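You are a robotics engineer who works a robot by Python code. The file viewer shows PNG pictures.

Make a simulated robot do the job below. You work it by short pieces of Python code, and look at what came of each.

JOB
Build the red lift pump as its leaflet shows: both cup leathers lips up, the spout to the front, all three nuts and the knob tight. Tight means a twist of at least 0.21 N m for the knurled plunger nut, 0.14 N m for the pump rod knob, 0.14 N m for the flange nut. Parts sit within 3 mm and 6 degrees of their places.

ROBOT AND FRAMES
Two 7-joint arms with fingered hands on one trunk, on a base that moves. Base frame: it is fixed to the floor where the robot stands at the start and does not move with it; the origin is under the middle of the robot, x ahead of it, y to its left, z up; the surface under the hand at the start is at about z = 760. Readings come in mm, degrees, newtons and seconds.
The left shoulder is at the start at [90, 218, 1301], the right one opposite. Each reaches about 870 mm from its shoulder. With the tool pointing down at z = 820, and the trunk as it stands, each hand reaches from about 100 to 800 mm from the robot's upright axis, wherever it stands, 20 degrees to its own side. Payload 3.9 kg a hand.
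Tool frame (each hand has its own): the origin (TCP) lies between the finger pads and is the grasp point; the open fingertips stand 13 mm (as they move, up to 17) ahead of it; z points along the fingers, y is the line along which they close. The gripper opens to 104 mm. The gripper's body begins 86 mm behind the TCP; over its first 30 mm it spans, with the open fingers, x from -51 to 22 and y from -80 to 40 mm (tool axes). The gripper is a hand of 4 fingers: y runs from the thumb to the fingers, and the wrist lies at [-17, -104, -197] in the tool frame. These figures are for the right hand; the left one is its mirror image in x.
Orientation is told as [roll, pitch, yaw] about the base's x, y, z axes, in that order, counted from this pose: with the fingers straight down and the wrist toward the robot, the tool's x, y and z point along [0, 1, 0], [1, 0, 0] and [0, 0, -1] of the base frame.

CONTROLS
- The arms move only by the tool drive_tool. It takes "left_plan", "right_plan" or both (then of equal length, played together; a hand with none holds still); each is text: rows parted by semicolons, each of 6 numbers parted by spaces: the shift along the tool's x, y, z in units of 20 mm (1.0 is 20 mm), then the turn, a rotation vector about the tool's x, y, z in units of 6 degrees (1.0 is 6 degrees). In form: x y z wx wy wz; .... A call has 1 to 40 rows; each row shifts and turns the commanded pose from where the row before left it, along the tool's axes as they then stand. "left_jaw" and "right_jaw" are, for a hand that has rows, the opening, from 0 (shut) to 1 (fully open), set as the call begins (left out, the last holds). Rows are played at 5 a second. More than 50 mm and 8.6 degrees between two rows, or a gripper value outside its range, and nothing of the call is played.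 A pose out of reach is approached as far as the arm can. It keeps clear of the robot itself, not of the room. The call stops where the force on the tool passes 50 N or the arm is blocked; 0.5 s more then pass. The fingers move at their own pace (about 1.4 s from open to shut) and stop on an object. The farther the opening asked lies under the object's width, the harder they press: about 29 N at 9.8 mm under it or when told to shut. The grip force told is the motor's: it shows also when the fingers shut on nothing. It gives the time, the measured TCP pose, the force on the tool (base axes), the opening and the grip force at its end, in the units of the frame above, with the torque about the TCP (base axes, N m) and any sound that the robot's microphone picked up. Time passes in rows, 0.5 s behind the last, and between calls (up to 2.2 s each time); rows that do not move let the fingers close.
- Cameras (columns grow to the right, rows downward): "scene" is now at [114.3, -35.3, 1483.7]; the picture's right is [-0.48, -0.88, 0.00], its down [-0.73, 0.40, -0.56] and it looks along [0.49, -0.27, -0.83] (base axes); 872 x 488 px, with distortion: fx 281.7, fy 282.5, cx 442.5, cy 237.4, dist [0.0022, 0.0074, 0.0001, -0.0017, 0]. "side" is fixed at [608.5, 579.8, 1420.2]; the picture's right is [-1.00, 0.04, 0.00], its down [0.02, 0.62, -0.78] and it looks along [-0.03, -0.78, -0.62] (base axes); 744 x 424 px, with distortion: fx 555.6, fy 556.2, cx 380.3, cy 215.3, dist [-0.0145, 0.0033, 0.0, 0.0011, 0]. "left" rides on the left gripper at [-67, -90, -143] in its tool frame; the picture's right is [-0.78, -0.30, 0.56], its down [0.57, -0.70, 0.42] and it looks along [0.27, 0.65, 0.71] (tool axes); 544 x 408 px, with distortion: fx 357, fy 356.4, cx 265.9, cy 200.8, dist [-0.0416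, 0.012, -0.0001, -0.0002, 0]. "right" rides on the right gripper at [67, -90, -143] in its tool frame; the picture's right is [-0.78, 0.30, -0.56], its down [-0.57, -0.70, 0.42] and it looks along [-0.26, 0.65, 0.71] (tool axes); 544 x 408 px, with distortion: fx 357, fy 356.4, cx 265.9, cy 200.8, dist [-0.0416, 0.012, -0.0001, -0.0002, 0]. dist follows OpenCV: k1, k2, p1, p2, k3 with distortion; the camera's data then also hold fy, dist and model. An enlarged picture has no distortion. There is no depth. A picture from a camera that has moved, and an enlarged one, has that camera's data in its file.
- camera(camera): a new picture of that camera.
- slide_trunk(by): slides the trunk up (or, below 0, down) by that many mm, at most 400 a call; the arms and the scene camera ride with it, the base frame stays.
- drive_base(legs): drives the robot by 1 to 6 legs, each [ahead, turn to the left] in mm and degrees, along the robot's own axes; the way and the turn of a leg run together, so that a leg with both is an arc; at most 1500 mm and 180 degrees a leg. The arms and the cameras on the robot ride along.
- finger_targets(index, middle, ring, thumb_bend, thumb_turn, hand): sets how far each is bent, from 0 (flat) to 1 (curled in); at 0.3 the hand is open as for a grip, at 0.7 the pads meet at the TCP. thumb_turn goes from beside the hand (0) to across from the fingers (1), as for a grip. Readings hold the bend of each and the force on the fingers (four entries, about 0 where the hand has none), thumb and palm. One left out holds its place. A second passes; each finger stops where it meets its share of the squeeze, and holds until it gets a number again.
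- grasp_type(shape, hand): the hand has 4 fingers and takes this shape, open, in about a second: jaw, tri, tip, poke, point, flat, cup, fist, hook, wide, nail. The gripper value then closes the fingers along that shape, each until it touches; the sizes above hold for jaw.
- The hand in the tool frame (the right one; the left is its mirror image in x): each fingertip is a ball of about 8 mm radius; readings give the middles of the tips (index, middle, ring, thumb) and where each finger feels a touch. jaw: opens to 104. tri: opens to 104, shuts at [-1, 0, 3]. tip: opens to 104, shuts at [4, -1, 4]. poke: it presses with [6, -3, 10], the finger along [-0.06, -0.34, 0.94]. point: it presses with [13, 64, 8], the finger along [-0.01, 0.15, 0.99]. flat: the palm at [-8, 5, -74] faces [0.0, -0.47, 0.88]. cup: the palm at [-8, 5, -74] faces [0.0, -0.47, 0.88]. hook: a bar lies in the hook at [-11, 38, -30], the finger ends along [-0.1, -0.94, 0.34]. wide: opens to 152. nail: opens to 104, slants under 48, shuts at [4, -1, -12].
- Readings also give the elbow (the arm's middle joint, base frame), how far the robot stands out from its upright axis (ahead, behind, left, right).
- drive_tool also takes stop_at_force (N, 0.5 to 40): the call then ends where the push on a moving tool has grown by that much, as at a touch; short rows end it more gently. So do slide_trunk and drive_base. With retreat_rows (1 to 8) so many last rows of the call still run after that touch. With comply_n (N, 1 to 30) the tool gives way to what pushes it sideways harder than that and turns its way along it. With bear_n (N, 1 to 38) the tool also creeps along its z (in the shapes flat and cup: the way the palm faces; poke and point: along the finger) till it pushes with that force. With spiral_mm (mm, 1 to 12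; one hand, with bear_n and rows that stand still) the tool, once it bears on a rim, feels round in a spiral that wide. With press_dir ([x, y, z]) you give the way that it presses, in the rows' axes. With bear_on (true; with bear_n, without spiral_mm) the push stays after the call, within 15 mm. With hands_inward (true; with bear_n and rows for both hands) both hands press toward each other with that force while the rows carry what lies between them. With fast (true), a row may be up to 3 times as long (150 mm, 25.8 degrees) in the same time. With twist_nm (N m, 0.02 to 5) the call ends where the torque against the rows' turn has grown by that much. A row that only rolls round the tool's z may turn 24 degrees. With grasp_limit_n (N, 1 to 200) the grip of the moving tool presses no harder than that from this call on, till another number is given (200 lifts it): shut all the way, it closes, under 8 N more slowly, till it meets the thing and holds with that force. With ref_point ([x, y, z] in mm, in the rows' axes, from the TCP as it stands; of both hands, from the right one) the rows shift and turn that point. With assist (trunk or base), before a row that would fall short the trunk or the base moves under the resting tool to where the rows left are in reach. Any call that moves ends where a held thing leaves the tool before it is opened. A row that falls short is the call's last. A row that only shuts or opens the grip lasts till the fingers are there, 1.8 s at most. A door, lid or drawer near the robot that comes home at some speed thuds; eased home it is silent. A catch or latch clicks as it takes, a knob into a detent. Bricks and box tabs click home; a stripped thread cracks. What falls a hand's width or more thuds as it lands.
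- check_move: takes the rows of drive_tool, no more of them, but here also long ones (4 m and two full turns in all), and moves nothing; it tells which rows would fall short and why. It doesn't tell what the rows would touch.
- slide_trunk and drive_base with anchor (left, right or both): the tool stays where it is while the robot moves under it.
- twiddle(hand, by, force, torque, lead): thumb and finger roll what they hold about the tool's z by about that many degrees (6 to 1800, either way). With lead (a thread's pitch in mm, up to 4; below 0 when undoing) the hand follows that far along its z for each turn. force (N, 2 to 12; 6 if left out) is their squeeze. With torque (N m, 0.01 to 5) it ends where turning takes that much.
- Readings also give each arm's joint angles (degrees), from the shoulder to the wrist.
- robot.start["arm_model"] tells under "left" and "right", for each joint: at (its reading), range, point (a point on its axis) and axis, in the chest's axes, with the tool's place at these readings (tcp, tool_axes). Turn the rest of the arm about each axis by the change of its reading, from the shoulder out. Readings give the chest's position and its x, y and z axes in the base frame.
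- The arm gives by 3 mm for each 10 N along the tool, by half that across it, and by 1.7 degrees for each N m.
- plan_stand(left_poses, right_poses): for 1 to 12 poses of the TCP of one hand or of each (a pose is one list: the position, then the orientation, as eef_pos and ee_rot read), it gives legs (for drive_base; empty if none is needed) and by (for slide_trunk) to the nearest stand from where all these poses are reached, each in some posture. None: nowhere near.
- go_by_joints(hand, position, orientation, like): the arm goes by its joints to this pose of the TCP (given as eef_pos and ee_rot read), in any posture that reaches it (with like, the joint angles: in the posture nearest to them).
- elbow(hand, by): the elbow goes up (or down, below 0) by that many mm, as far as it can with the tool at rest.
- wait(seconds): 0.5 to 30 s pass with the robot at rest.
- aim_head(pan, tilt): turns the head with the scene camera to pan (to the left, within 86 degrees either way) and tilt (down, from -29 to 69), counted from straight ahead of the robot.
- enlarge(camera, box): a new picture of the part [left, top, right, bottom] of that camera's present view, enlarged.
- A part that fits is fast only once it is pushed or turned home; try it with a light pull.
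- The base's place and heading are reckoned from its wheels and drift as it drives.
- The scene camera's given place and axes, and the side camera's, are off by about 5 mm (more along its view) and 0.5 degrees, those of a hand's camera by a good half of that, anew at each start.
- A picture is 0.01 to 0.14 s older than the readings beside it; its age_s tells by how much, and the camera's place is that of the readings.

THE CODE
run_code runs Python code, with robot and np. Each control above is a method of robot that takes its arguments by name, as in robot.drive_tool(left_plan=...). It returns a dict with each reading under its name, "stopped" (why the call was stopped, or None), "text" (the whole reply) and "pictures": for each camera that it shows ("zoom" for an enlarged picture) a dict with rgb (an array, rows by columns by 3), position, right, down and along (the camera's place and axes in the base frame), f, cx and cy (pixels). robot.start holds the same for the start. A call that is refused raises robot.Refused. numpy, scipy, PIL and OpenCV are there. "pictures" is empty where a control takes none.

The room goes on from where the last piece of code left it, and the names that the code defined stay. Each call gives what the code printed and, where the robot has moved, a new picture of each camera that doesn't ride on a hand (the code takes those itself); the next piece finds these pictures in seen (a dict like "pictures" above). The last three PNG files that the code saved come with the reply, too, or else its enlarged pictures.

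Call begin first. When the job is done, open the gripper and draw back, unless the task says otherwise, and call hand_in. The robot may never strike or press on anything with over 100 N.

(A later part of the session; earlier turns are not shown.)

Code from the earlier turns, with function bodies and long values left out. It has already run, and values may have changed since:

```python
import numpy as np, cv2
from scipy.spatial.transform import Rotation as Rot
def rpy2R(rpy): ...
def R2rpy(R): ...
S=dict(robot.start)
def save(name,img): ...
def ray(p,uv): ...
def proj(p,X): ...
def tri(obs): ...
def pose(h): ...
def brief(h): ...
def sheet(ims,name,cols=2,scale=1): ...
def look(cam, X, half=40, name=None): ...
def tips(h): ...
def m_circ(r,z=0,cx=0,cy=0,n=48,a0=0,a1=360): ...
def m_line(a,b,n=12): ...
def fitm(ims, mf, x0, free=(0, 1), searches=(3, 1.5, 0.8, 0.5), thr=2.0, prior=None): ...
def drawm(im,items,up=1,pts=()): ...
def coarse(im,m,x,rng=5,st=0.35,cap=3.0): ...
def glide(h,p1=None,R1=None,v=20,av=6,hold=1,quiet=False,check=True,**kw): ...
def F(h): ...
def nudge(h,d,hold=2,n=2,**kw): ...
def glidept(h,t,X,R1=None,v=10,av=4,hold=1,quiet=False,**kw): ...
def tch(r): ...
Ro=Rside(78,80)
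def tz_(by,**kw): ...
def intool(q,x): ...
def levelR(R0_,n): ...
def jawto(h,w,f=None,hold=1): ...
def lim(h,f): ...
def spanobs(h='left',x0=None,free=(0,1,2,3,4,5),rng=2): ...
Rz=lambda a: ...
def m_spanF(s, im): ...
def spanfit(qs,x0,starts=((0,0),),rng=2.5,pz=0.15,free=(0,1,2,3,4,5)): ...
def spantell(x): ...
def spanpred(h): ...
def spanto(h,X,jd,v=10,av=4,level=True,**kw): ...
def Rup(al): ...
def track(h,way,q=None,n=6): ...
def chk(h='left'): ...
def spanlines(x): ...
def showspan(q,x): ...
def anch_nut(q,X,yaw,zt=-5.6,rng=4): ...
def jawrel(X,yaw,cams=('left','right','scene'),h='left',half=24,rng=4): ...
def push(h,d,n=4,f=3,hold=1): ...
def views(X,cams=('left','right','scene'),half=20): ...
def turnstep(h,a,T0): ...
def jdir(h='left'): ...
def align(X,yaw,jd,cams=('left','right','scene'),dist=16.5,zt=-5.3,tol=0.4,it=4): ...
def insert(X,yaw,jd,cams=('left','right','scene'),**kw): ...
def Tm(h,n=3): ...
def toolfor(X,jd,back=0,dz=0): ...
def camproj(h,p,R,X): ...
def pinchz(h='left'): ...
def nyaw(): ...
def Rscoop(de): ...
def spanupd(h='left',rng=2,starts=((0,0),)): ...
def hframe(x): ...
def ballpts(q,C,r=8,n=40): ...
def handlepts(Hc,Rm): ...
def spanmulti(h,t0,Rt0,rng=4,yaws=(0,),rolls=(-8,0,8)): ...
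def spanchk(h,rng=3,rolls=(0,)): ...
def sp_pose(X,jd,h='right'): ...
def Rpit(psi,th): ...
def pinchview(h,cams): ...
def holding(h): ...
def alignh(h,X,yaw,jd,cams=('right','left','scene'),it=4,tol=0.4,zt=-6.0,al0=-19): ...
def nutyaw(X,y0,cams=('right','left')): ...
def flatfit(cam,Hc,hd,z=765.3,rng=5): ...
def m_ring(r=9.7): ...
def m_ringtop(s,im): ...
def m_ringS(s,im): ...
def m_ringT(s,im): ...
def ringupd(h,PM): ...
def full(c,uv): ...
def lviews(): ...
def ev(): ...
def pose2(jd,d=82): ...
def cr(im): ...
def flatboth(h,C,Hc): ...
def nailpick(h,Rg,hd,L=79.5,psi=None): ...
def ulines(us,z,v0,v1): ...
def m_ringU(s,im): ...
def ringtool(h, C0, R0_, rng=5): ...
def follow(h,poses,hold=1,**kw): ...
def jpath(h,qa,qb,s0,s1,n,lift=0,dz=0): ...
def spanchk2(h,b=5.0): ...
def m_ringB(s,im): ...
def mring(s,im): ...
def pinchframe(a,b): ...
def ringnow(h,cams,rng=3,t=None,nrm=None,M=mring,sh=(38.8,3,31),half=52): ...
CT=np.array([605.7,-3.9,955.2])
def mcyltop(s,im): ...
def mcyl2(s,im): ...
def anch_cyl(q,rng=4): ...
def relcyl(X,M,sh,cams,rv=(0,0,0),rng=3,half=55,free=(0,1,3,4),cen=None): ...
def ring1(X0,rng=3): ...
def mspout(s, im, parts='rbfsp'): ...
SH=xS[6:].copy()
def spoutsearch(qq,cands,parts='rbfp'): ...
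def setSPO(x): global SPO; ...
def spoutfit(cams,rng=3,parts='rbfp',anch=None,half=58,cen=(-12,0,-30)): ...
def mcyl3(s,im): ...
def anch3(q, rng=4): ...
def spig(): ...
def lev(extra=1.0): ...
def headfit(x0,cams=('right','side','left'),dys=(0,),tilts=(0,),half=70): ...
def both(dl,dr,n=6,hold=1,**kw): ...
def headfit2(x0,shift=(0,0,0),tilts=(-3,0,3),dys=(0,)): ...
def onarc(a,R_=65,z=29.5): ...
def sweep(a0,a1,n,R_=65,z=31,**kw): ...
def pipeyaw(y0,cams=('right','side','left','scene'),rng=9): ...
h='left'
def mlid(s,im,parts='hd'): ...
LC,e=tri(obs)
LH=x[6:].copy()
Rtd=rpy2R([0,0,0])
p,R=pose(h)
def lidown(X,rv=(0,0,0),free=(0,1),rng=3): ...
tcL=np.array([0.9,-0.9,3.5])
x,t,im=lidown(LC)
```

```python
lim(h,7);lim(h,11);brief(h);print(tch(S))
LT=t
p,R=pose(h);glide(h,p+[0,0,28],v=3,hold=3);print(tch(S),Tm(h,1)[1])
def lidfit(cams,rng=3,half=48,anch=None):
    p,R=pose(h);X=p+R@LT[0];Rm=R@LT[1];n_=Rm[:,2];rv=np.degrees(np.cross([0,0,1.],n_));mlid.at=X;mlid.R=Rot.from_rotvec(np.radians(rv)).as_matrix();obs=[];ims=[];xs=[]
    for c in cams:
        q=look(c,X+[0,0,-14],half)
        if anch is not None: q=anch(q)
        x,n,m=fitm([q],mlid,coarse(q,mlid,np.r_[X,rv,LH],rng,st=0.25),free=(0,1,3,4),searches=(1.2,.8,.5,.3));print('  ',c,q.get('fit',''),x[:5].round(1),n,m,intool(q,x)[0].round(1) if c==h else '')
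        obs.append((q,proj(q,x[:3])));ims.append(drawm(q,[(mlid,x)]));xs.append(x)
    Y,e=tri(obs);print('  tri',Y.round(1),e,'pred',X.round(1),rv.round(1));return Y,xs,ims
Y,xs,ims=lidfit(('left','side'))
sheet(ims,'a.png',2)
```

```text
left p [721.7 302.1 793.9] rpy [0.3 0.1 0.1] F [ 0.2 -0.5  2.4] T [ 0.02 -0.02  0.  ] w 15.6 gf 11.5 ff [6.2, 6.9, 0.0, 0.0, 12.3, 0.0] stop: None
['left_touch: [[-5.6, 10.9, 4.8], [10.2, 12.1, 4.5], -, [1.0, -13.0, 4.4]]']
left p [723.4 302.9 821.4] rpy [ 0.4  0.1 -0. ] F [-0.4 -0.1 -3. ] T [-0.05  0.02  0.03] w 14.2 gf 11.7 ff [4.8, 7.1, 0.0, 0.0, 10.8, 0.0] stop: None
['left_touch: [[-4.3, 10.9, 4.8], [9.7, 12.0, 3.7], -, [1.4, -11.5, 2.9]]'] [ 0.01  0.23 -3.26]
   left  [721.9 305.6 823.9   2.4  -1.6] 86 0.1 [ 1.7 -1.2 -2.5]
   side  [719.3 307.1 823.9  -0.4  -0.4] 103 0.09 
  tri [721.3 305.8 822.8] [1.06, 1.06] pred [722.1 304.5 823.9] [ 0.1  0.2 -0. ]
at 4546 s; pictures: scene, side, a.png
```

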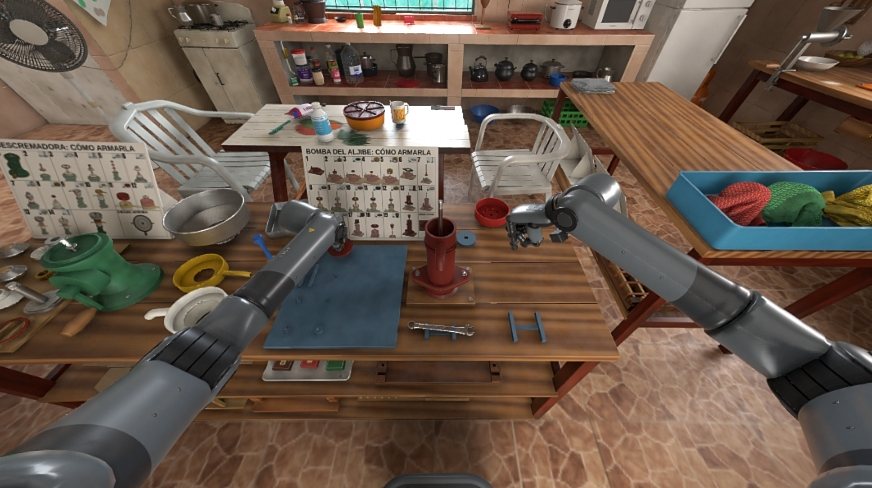

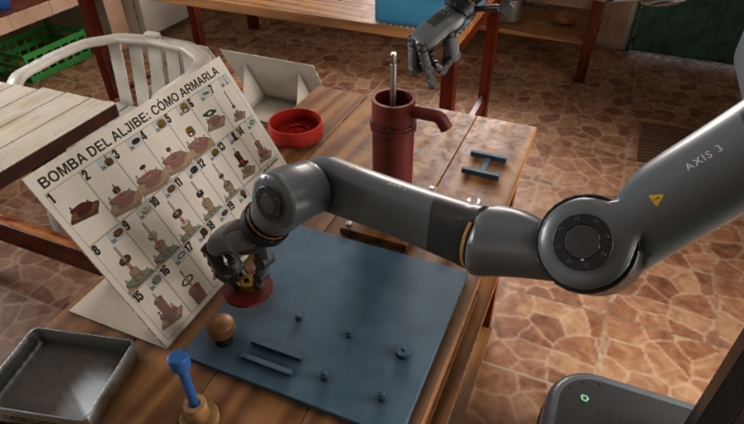

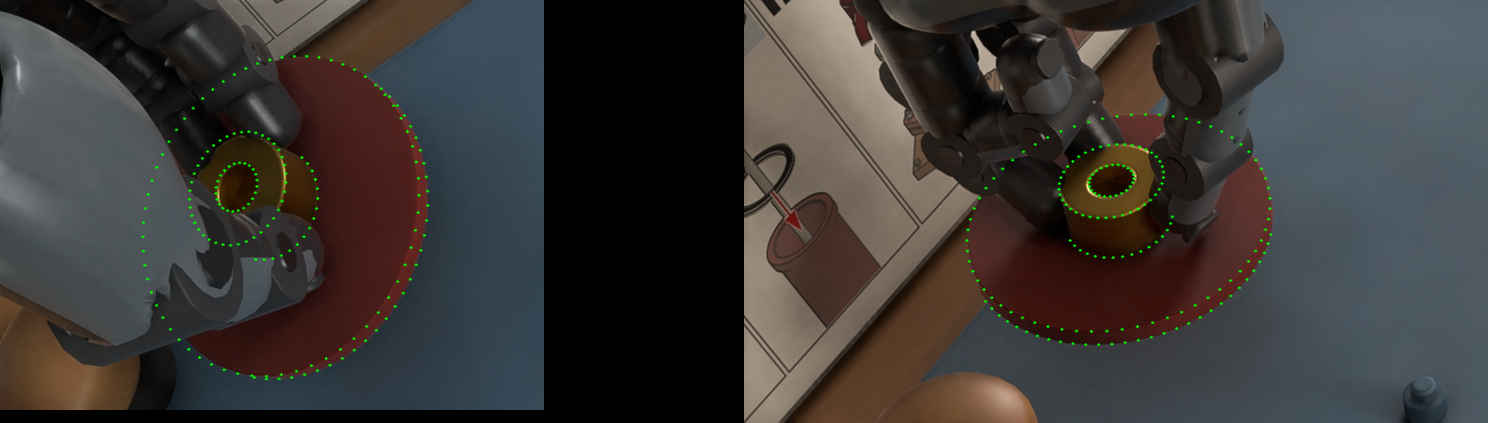

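```python
p,R=pose(h);glide(h,p+[-60,-20,40],v=10,hold=0)
tz_(120);print(S['chest position']);brief('right')
print(R2rpy(Ro).round(1))
RT=np.array([605.7,-3.9,1081.])
for pp,Rr_ in [((520,-135,1000),Rz(10)@Ro),((530,-150,1000),Rz(20)@Ro),((560,-160,1000),Rz(30)@Ro)]:
    print(pp,[np.round(c,0) for c in camproj('right',np.array(pp,float),Rr_,RT)],camproj('right',np.array(pp,float),Rr_,RT+[0,0,-75])[0].round(0))
track('right',[((540,-200,1030),Rz(20)@Ro),((530,-150,1000),Rz(20)@Ro)])
Rl=rpy2R([0,0,-65])
track(h,[((620,170,1120),rpy2R([0,0,-40])),((605,-4,1120),Rl),((605,-4,1020),Rl)])
```

```text
left p [662.3 282.4 862.2] rpy [ 0.4  0.1 -0. ] F [-0.2 -0.6 -3.6] T [-0.01 -0.    0.03] w 14.2 gf 11.4 ff [4.6, 7.2, 0.0, 0.1, 10.8, 0.0] stop: None
[1.6, 0.2, 1367.6]
right p [ 602.  -188.1 1069.1] rpy [ 0.1 -0.1 44.9] F [-0.2  0.   0.4] T [-0.02 -0.03 -0.01] w 0.0 gf 0.0 ff [0.0, 0.1, 0.0, 0.0, 0.0, 0.0] stop: None
[ 80.   0. -12.]
(520, -135, 1000) [array([116., 163.]), array([ 425., -261., 1091.])] [185. 220.]
(530, -150, 1000) [array([125., 153.]), array([ 458., -291., 1091.])] [192. 209.]
(560, -160, 1000) [array([123., 155.]), array([ 513., -311., 1091.])] [190. 212.]
    0.5 [ 18.  53. -19.  96.  99. -55.  -5.] 0.0 48 [ 180. -439. 1204.]
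    1.0 [  5.  41.  -7.  86. 124. -56.  -5.] 0.0 40 [ 127. -407. 1150.]
    0.5 [  5.  39. -10.  87. 123. -53.  -6.] 0.0 41 [ 125. -398. 1142.]
    1.0 [  4.  37. -12.  87. 121. -51.  -7.] 0.0 43 [ 123. -388. 1135.]
    0.5 [ 26.  39. -23.  98.  39. -68.  12.] 0.0 46 [ 223.  383. 1173.]
    1.0 [ 32.  41. -22. 105.  54. -76.  -1.] 0.0 39 [ 249.  386. 1198.]
    0.5 [ 39.  34. -29. 102.  57. -77.  -6.] 0.0 38 [ 280.  351. 1200.]
    1.0 [ 47.  26. -36.  95.  60. -77. -12.] 0.0 38 [ 311.  304. 1210.]
    0.5 [ 43.  25. -38.  92.  57. -71. -15.] 0.0 44 [ 299.  302. 1193.]
    1.0 [ 40.  24. -40.  88.  56. -66. -18.] 0.0 47 [ 289.  298. 1180.]
at 4550 s; pictures: scene, side
```

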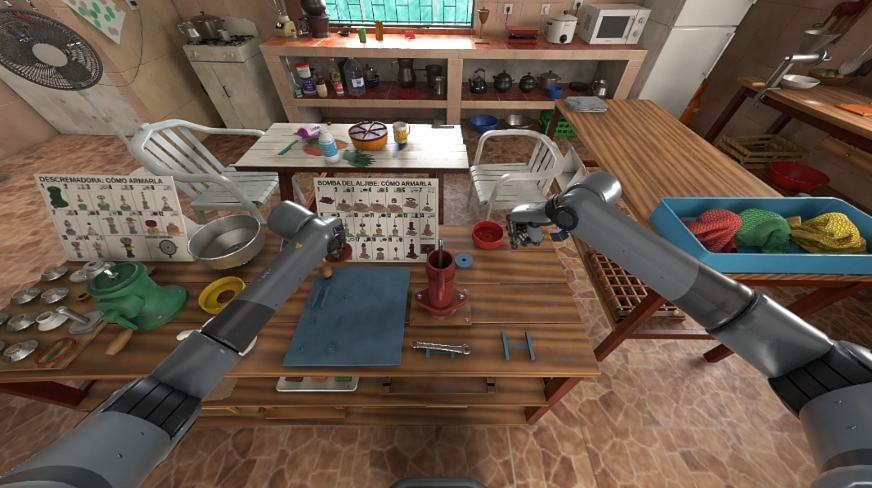

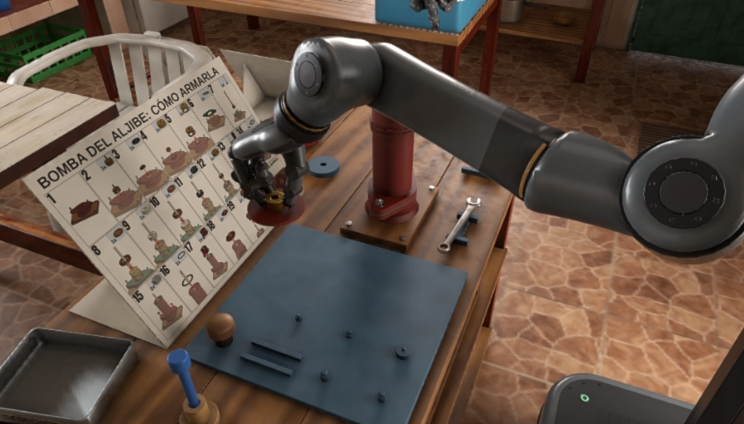

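```python
glide('right',(550,-200,1030),Rz(22)@Ro,v=20,hold=0)
glide('right',(555,-140,996),Rz(22)@Ro,v=15,hold=1)
glide(h,(620,180,1120),rpy2R([0,0,-40]),v=15,av=3,hold=0)
glidept(h,LT[0],RT+[0,75,45],Rl,v=10,av=3,hold=2);print(tch(S))
def mrod(s,im):
    out=[m_circ(3.9,0,n=20)] if abs(im['position'][2]-RT[2])>60 else [];v=(im['position']-RT);an=np.arctan2(v[1],v[0])
    out.append(m_circ(5,-17.5,n=10,a0=np.degrees(an)-60,a1=np.degrees(an)+60))
    if not out[:-1]: out.append(m_circ(3.9,0,n=8,a0=np.degrees(an)-50,a1=np.degrees(an)+50))
    for c in(an+1.55,an-1.55): out.append(m_line([5*np.cos(c),5*np.sin(c),-19],[5*np.cos(c),5*np.sin(c),-45],14))
    return np.vstack(out)
def across(q,M,X,rng=4,st=1.2,sh=()):
    v=q['position']-X;v/=np.linalg.norm(v);e1=np.cross([0,0,1],v);e1/=np.linalg.norm(e1);e2=np.cross(v,e1);best=None
    for a in np.arange(-rng,rng+.1,st):
        for b in np.arange(-rng,rng+.1,st):
            if a*a+b*b>rng*rng+.1: continue
            x,n,m=fitm([q],M,np.r_[X+a*e1+b*e2,0,0,0,sh],free=(0,1,2),searches=(0.9,.5,.3),prior=np.array([.01,.01,.01]))
            if best is None or (n,-m)>(best[1],-best[2]): best=(x,n,m)
    x,n,m=best;d=x[:3]-X;d-=v*(d@v);return d,n,m
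obs=[];ims=[]
for c in ('right','scene','side','left'):
    q=look(c,RT+[0,0,-15],40);d,n,m=across(q,mrod,RT,rng=4.8);print(c,d.round(1),n,m);obs.append((q,proj(q,RT+d)));ims.append(drawm(q,[(mrod,np.r_[RT+d,0,0,0])]))
print(tri(obs),tri(obs[:3]))
sheet(ims,'a.png',2)
```

```text
right p [ 548.  -202.7 1030. ] rpy [80.1 -0.2 10.2] F [0.2 0.1 0.4] T [-0.02 -0.01  0.05] w 0.0 gf 0.0 ff [0.0, 0.0, 0.0, 0.0, 0.0, 0.0] stop: None
right p [ 556.  -138.4  996. ] rpy [79.7 -0.2 10. ] F [0.5 0.3 0.6] T [ 0.   -0.01  0.02] w 0.0 gf 0.0 ff [0.1, 0.1, 0.0, 0.1, 0.1, 0.1] stop: None
left p [ 620.4  181.  1119.7] rpy [ -0.    0.1 -40.1] F [ 0.3 -0.1 -3.9] T [-0.01  0.01  0.03] w 15.2 gf 11.3 ff [2.5, 9.3, 0.0, 0.0, 10.9, 0.0] stop: None
  at [ 605.8   70.7 1126.9] F [-0.  -0.2 -3. ] [41.5, 33.6, -29.2, 99.3, 64.8, -78.8, -17.3] 
['left_touch: [[-3.5, 7.8, 3.9], [10.0, 12.6, 4.9], -, [2.8, -11.0, 3.7]]']
right [ 2.6 -1.1 -1.1] 45 0.04
scene [-0.2  1.2 -0.2] 45 0.06
side [ 0.3  2.2 -4.9] 35 0.02
left [ 0.4  2.  -1.1] 55 0.04
(array([ 607.58,   -3.01, 1077.94]), [2.37, 0.54, 2.57, 0.46]) (array([ 607.76,   -2.82, 1077.94]), [2.32, 0.35, 2.63])
at 4566 s; pictures: scene, side, a.png
```

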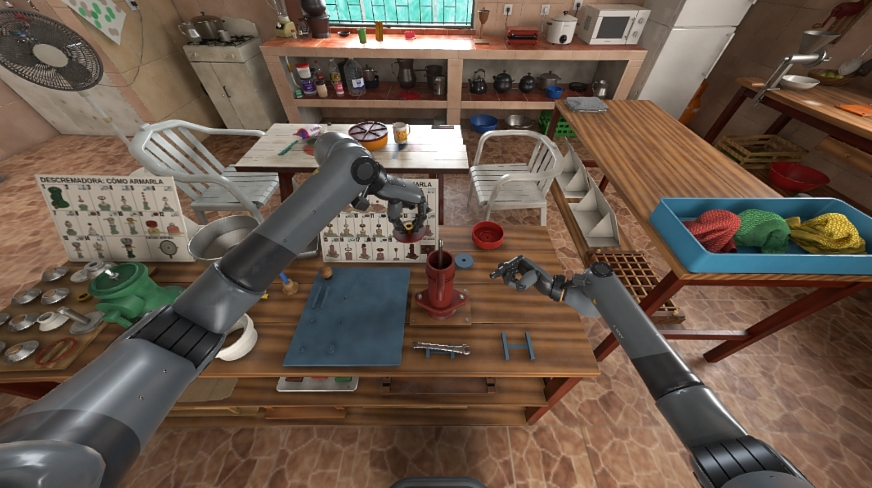

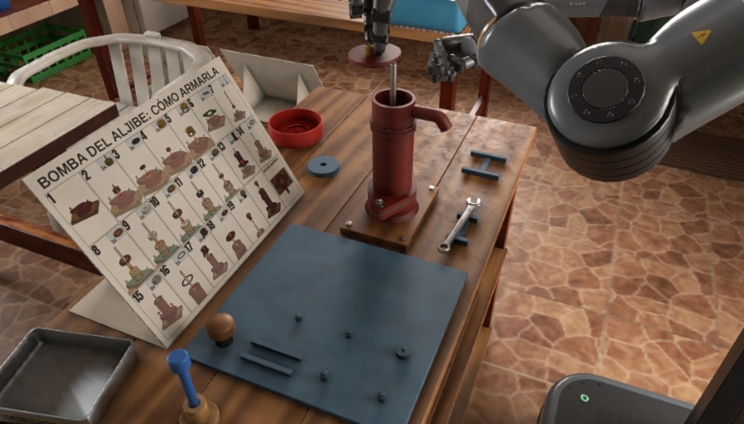

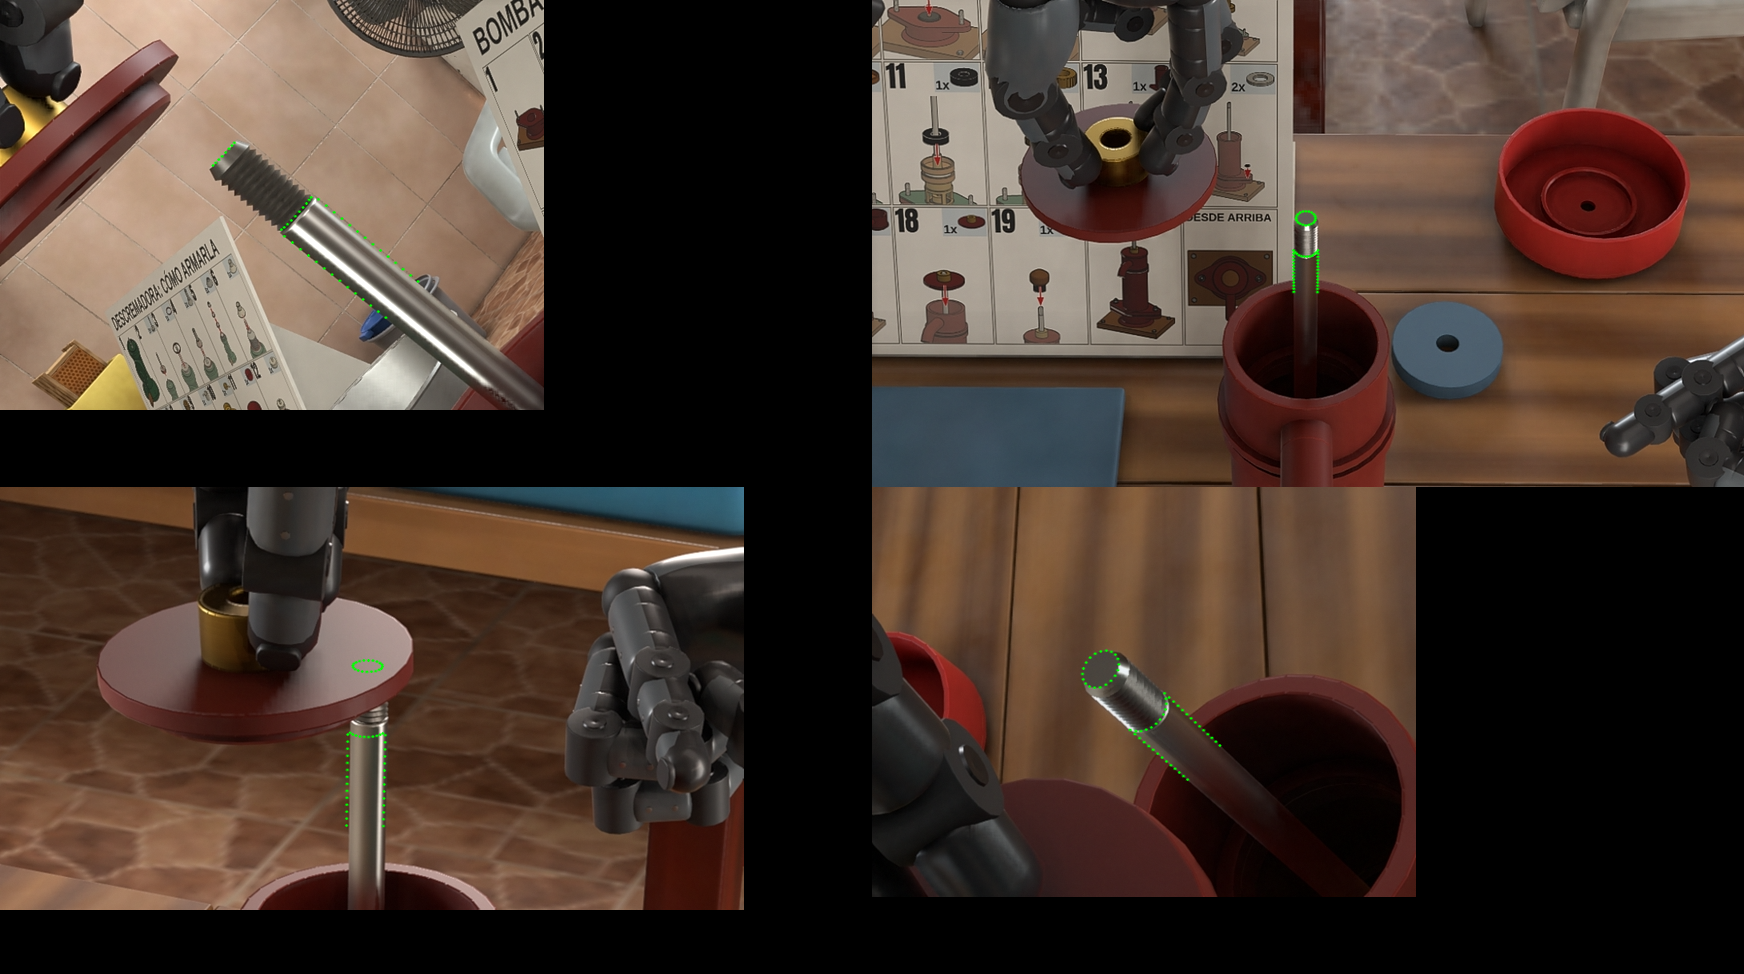

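```python
RT=np.array([607.0,-2.9,1080.0])
print(S['left_fingertips'],S['left_bend'])
Y,xs,ims=lidfit(('left','scene','side'),rng=6)
sheet(ims,'a.png',2)
```

```text
[[-8.4, 11.9, 3.4], [11.0, 17.3, 4.2], [29.9, -4.9, -64.2], [-0.4, -16.5, 2.4]] [0.67, 0.63, 1.0, 0.64, 1.0]
   left  [ 606.4   72.5 1126.9    0.1    0.1] 62 0.15 [ 3.8 -1.9 -2.4]
   scene  [ 603.6   69.7 1126.9   -0.5    3.6] 85 0.14 
   side  [ 608.2   74.4 1126.9   -0.6    2.1] 55 0.08 
  tri [ 608.8   70.8 1124.1] [0.59, 1.55, 1.66] pred [ 605.8   70.7 1126.9] [-0.3  0.4  0. ]
at 4566 s; pictures: a.png
```

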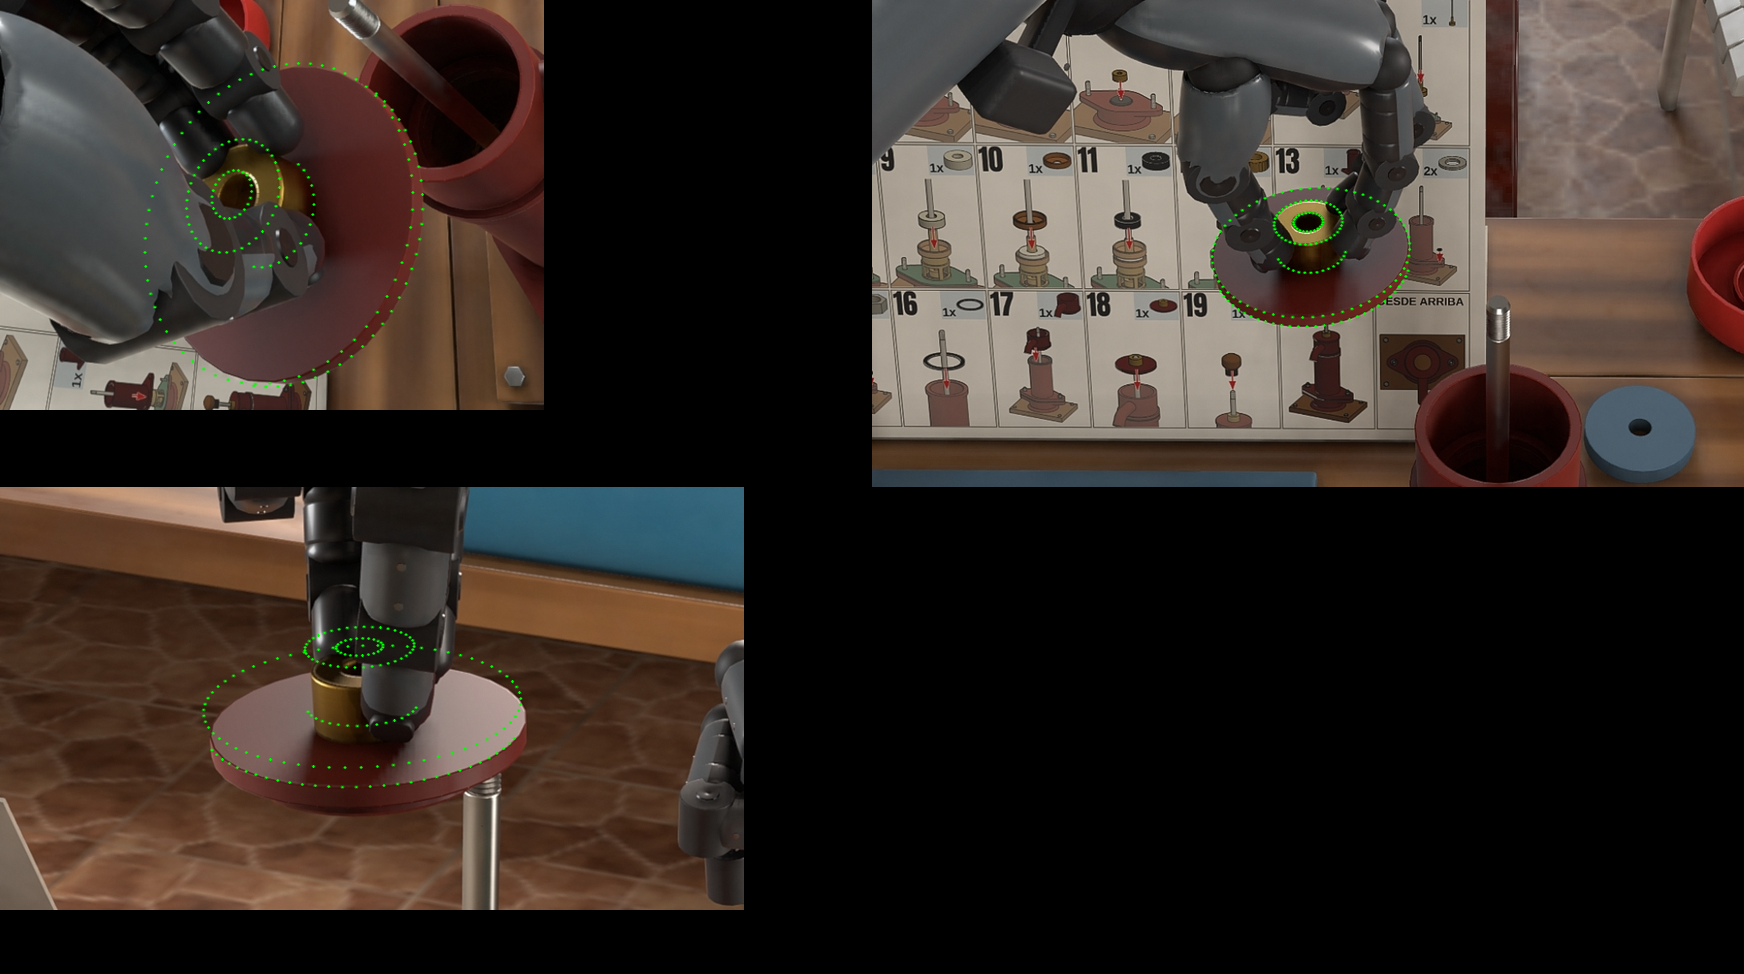

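```python
X=np.array([608.5,71,1122.]);mlid.at=X;mlid.R=np.eye(3);obs=[];ims=[]
def mlidlow(s,im):
    v=im['position']-mlid.at;a=np.degrees(np.arctan2(v[1],v[0]));o=[m_circ(38.1,-14,n=30,a0=a-88,a1=a+88),m_circ(38.2,-18.8,n=30,a0=a-88,a1=a+88),m_circ(30.0,-25.5,n=24,a0=a-88,a1=a+88)]
    for sg in (1,-1):
        c=np.radians(a+sg*84);o.append(m_line([38.2*np.cos(c),38.2*np.sin(c),-14.8],[38.2*np.cos(c),38.2*np.sin(c),-18],4));o.append(m_line([30.3*np.cos(c),30.3*np.sin(c),-20],[30.3*np.cos(c),30.3*np.sin(c),-24],4))
    return np.vstack(o)
for c in ('left','scene','side','right'):
    q=look(c,X+[0,0,-14],48);M=mlidlow if c=='right' else mlid
    d,n,m=across(q,M,X,rng=4.5,st=1.5,sh=LH)
    x,n,m=fitm([q],M,np.r_[X+d,0,0,0,LH],free=(0,1,2,3,4),searches=(1.2,.8,.5,.3),prior=np.array([.02,.02,.02,0,0]));print(c,x[:5].round(1),n,m,intool(q,x)[0].round(1) if c==h else '');obs.append((q,proj(q,x[:3])));ims.append(drawm(q,[(M,x)]))
Y,e=tri(obs);p,R=pose(h);print(Y,e,'in tool',(R.T@(Y-p)).round(1))
sheet(ims,'a.png',2)
```

```text
left [ 608.7   71.5 1121.6    0.5    4. ] 99 0.09 [ 5.5 -0.1  2.9]
scene [ 608.4   70.6 1122.1   -1.3    2.7] 95 0.12 
side [ 609.5   75.5 1122.5    0.2    0. ] 69 0.12 
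right [ 603.7   61.5 1118.8   -2.3   -0.5] 44 0.08 
[ 609.3    71.62 1120.62] [0.43, 0.96, 1.77, 2.33] in tool [ 5.2 -0.7  4. ]
at 4566 s; pictures: a.png
```

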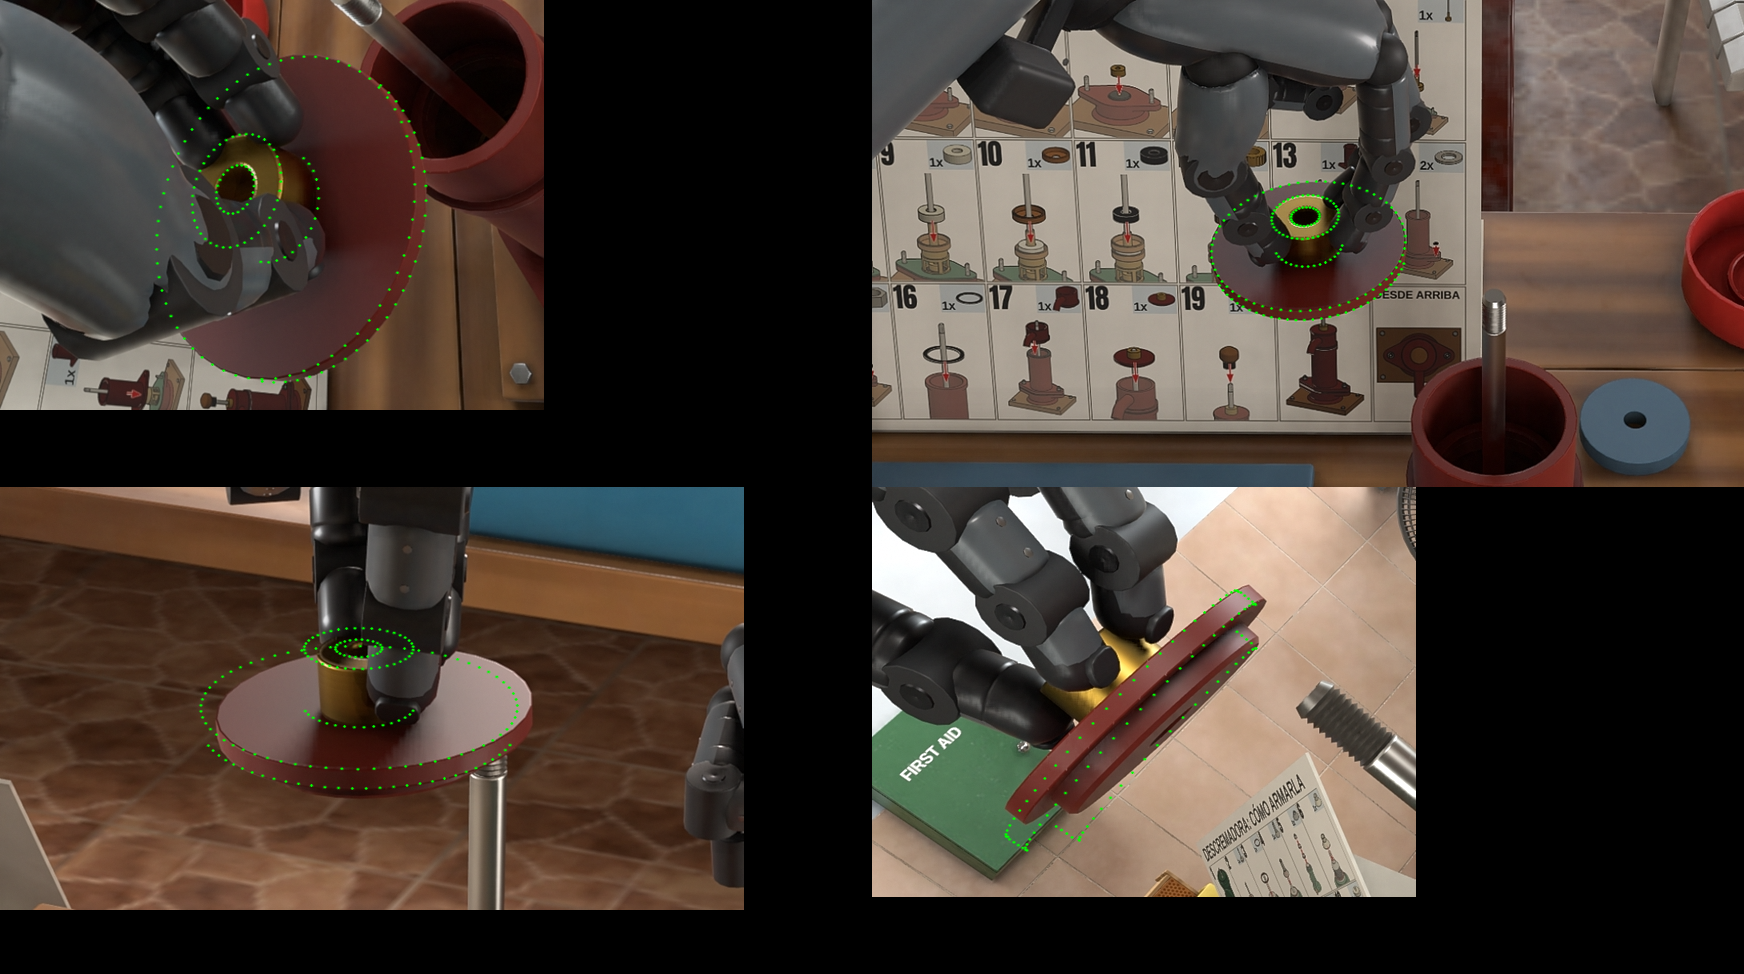

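```python
def mlidA(s,im):
    v=mlid.R.T@(im['position']-mlid.at)
    if v[2]/np.linalg.norm(v)>0.2: return mlid(s,im)
    a=np.degrees(np.arctan2(v[1],v[0]));o=[m_circ(38.1,-14,n=30,a0=a-88,a1=a+88),m_circ(38.2,-18.8,n=30,a0=a-88,a1=a+88),m_circ(30.0,-25.5,n=24,a0=a-88,a1=a+88)]
    for sg in (1,-1):
        c=np.radians(a+sg*84);o.append(m_line([38.2*np.cos(c),38.2*np.sin(c),-14.8],[38.2*np.cos(c),38.2*np.sin(c),-18],5));o.append(m_line([30.3*np.cos(c),30.3*np.sin(c),-20],[30.3*np.cos(c),30.3*np.sin(c),-24],5))
    return np.vstack(o)
def lidsearch(qq,X,rvs,rng=3):
    res=[]
    for rv in rvs:
        rv=np.array(rv,float);mlid.at=X;mlid.R=Rot.from_rotvec(np.radians(rv)).as_matrix();obs=[]
        for q in qq:
            v=q['position']-X;v/=np.linalg.norm(v);e1=np.cross([0,0,1],v);e1/=np.linalg.norm(e1);e2=np.cross(v,e1);b=None
            for a,c in [(0,0),(rng,0),(-rng,0),(0,rng),(0,-rng),(rng,rng),(-rng,rng),(rng,-rng),(-rng,-rng)]:
                x,n,m=fitm([q],mlidA,np.r_[X+a*e1+c*e2,rv,LH],free=(0,1,2),searches=(2,1,.6),prior=np.array([.02,.02,.02]))
                if b is None or n>b[1]: b=(x,n,m)
            obs.append((q,proj(q,b[0][:3])))
        Y,e=tri(obs);qa=[]
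        for q,uv in obs:
            o,v=ray(q,uv);q2=dict(q);q2['position']=q['position']+(Y-(o+v*((Y-o)@v)));qa.append(q2)
        x,n,m=fitm(qa,mlidA,np.r_[Y,rv,LH],free=(0,1,2,3,4),searches=(1.5,1,.6,.4));print('  ',rv.round(1),x[:5].round(1),n,m,e);res.append((n,x,qa))
    n,x,qa=max(res,key=lambda t:t[0]);mlid.R=Rot.from_rotvec(np.radians(x[3:6])).as_matrix()
    return x,[drawm(q,[(mlidA,x)]) for q in qa]
qq=[look(c,X+[0,0,-14],48) for c in ('left','scene','side','right')]
x,ims=lidsearch(qq,np.array([608,71,1124.]),[(-1.5,3,0),(-2,5,0),(-3,7,0),(0,5,0)])
p,R=pose(h);print('in tool',(R.T@(x[:3]-p)).round(1),(R.T@mlid.R[:,2]).round(3))
sheet(ims,'a.png',2)
```

```text
[-1.5  3.   0. ] [ 609.3   70.7 1120.8   -1.4    3. ] 283 0.16 [0.59, 0.33, 1.11, 0.86]
   [-2.  5.  0.] [ 609.3   70.2 1120.7   -1.7    3.2] 262 0.16 [1.16, 0.83, 2.58, 2.17]
   [-3.  7.  0.] [ 605.9   71.6 1123.2   -2.2    6.2] 190 0.19 [1.04, 0.5, 1.51, 0.9]
   [0. 5. 0.] [ 609.6   70.3 1120.6   -0.7    3. ] 289 0.16 [0.94, 0.54, 2.01, 2.03]
in tool [4.9 0.6 4. ] [ 0.05  0.01 -1.  ]
at 4566 s; pictures: a.png
```

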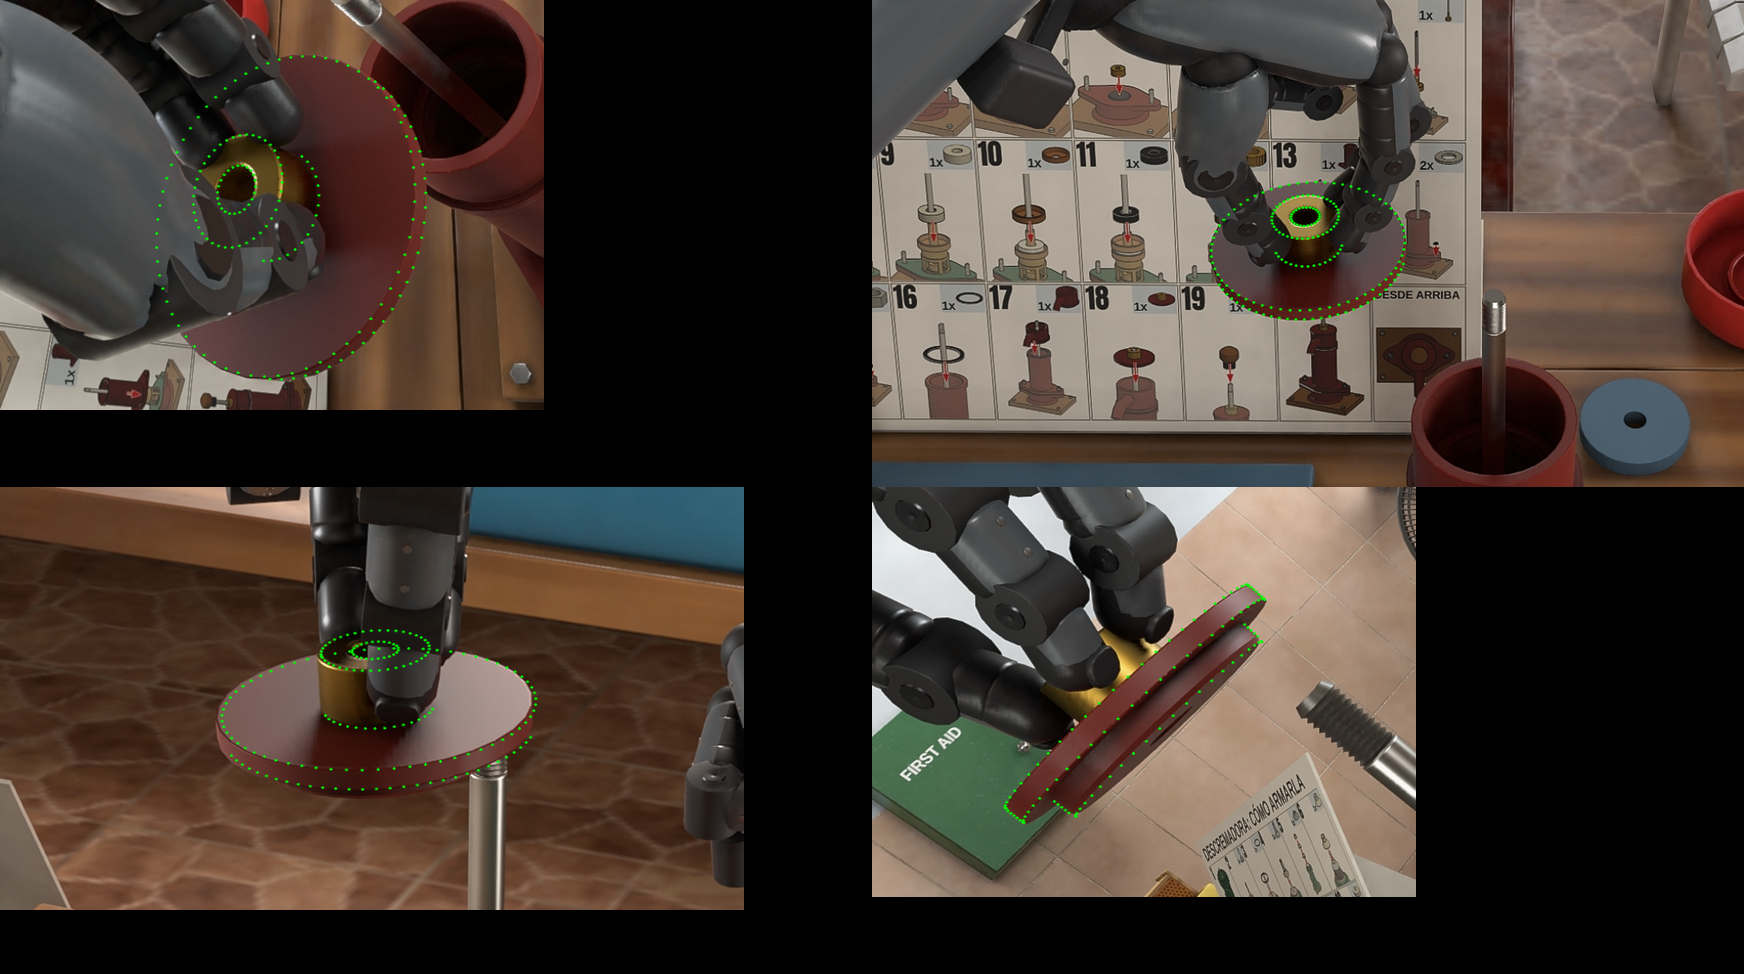

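```python
p,R=pose(h);Rm=Rot.from_rotvec(np.radians([-1.3,3.0,0])).as_matrix();LT=(R.T@(x[:3]-p),R.T@Rm)
HT=CT+[0,0,47.5];mspout.at=HT;mspout.R=np.eye(3)
Mh=lambda s,im:mspout(SH,im,'r')
def lat(q,X): v=q['position']-X;e=np.cross([0,0,1],v);return e/np.linalg.norm(e)
q=look('scene',RT+[0,0,-30],60);dr,n,m=across(q,mrod,RT,rng=3.6);dh,n2,m2=across(q,Mh,HT,rng=3.6);offS=(dr-dh)@lat(q,RT);print(dr,n,dh,n2,offS)
def hole(): return LT[0]+LT[1]@np.array([0,0,-25.5])
def lidrel(show=True):
    p,R=pose(h);X=p+R@LT[0];Rm=R@LT[1];rv=np.degrees(np.cross([0,0,1.],Rm[:,2]));A=[];b=[];ims=[];dz=None
    qq=[look(c,(X+RT)/2+[0,0,-22],58) for c in ('right','scene','side')]
    x,ims=lidsearch(qq,X,[rv,rv+R[:,1]*-1.5,rv+R[:,1]*1.5]);rv=x[3:6];Rm=Rot.from_rotvec(np.radians(rv)).as_matrix();ims=[]
    for c,q in zip(('right','scene','side'),qq):
        res=[]
        v=q['position']-X;v/=np.linalg.norm(v);e1=lat(q,X);e2=np.cross(v,e1)
        for a,c2 in [(0,0),(2,0),(-2,0),(0,2),(0,-2),(2,2),(-2,2),(2,-2),(-2,-2)]:
            res.append(fitm([q],mlidA,np.r_[x[:3]+a*e1+c2*e2,rv,LH],free=(0,1,2),searches=(1.5,.8,.5,.3),prior=np.array([.02,.02,.02])))
        y,n,m=max(res,key=lambda t:t[1]);Hb=y[:3]+Rm@[0,0,-25.5]
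        if c=='scene':
            mspout.at=HT;mspout.R=np.eye(3);d,n2,m2=across(q,Mh,HT,rng=3.6);la=(Hb-RT)@e1-(d@e1+offS);Ma=(Mh,np.r_[HT+d,0,0,0])
        else:
            d,n2,m2=across(q,mrod,RT,rng=4.8);la=(Hb-RT-d)@e1;Ma=(mrod,np.r_[RT+d,0,0,0])
            if c=='right': dz=(Hb-RT-d)@e2
        print('   ',c,'lid',n,m,'anchor',d.round(1),n2,'lateral',la.round(2));A.append(e1[:2]);b.append(la);ims.append(drawm(q,[(mlidA,y),Ma]))
    s=np.linalg.lstsq(np.array(A),np.array(b),rcond=None)[0];print('hole - rod top',s.round(2),'dz',round(dz,1),'tilt',rv.round(1));return np.r_[s,dz],rv,ims
R1=levelR(R,LT[1][:,2])
r=glidept(h,hole(),RT+[0,0,7],R1,v=14,av=4,hold=1);print(tch(S),S['left_finger forces'])
d,rv,ims=lidrel()
sheet(ims,'a.png',2)
```

```text
[-0.4   0.15 -0.38] 47 [-0.08  0.76 -0.07] 67 0.611593617250428
  at [ 604.8   -2.2 1087.5] F [ 0.6 -0.3 -2.8] [44.6, 26.9, -36.7, 98.3, 55.5, -75.0, -11.1] 
['left_touch: [[-4.2, 6.5, 3.7], [9.8, 12.1, 4.1], -, [2.5, -10.8, 2.9]]'] [2.4, 9.6, 0.1, 0.0, 11.0, 0.0]
   [-0.1 -0.2  0. ] [ 604.4   -0.5 1114.6   -0.3    0.4] 223 0.14 [2.13, 1.63, 1.37]
   [-0.8  1.2 -0. ] [ 607.2   -2.6 1113.5   -0.3    0.8] 248 0.15 [1.49, 0.97, 1.31]
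   [ 0.5 -1.6  0. ] [ 605.    -1.1 1114.3   -1.4    0.5] 196 0.16 [1.56, 1.03, 0.64]
    right lid 79 0.09 anchor [ 1.6 -0.7 -1.3] 44 lateral -0.42
    scene lid 98 0.13 anchor [-0.1  0.9 -0.1] 66 lateral -0.61
    side lid 115 0.1 anchor [-0.9  1.6 -4.5] 36 lateral 1.04
hole - rod top [-0.78  0.3 ] dz 9.8 tilt [-0.3  0.8 -0. ]
at 4568 s; pictures: scene, side, a.png
```

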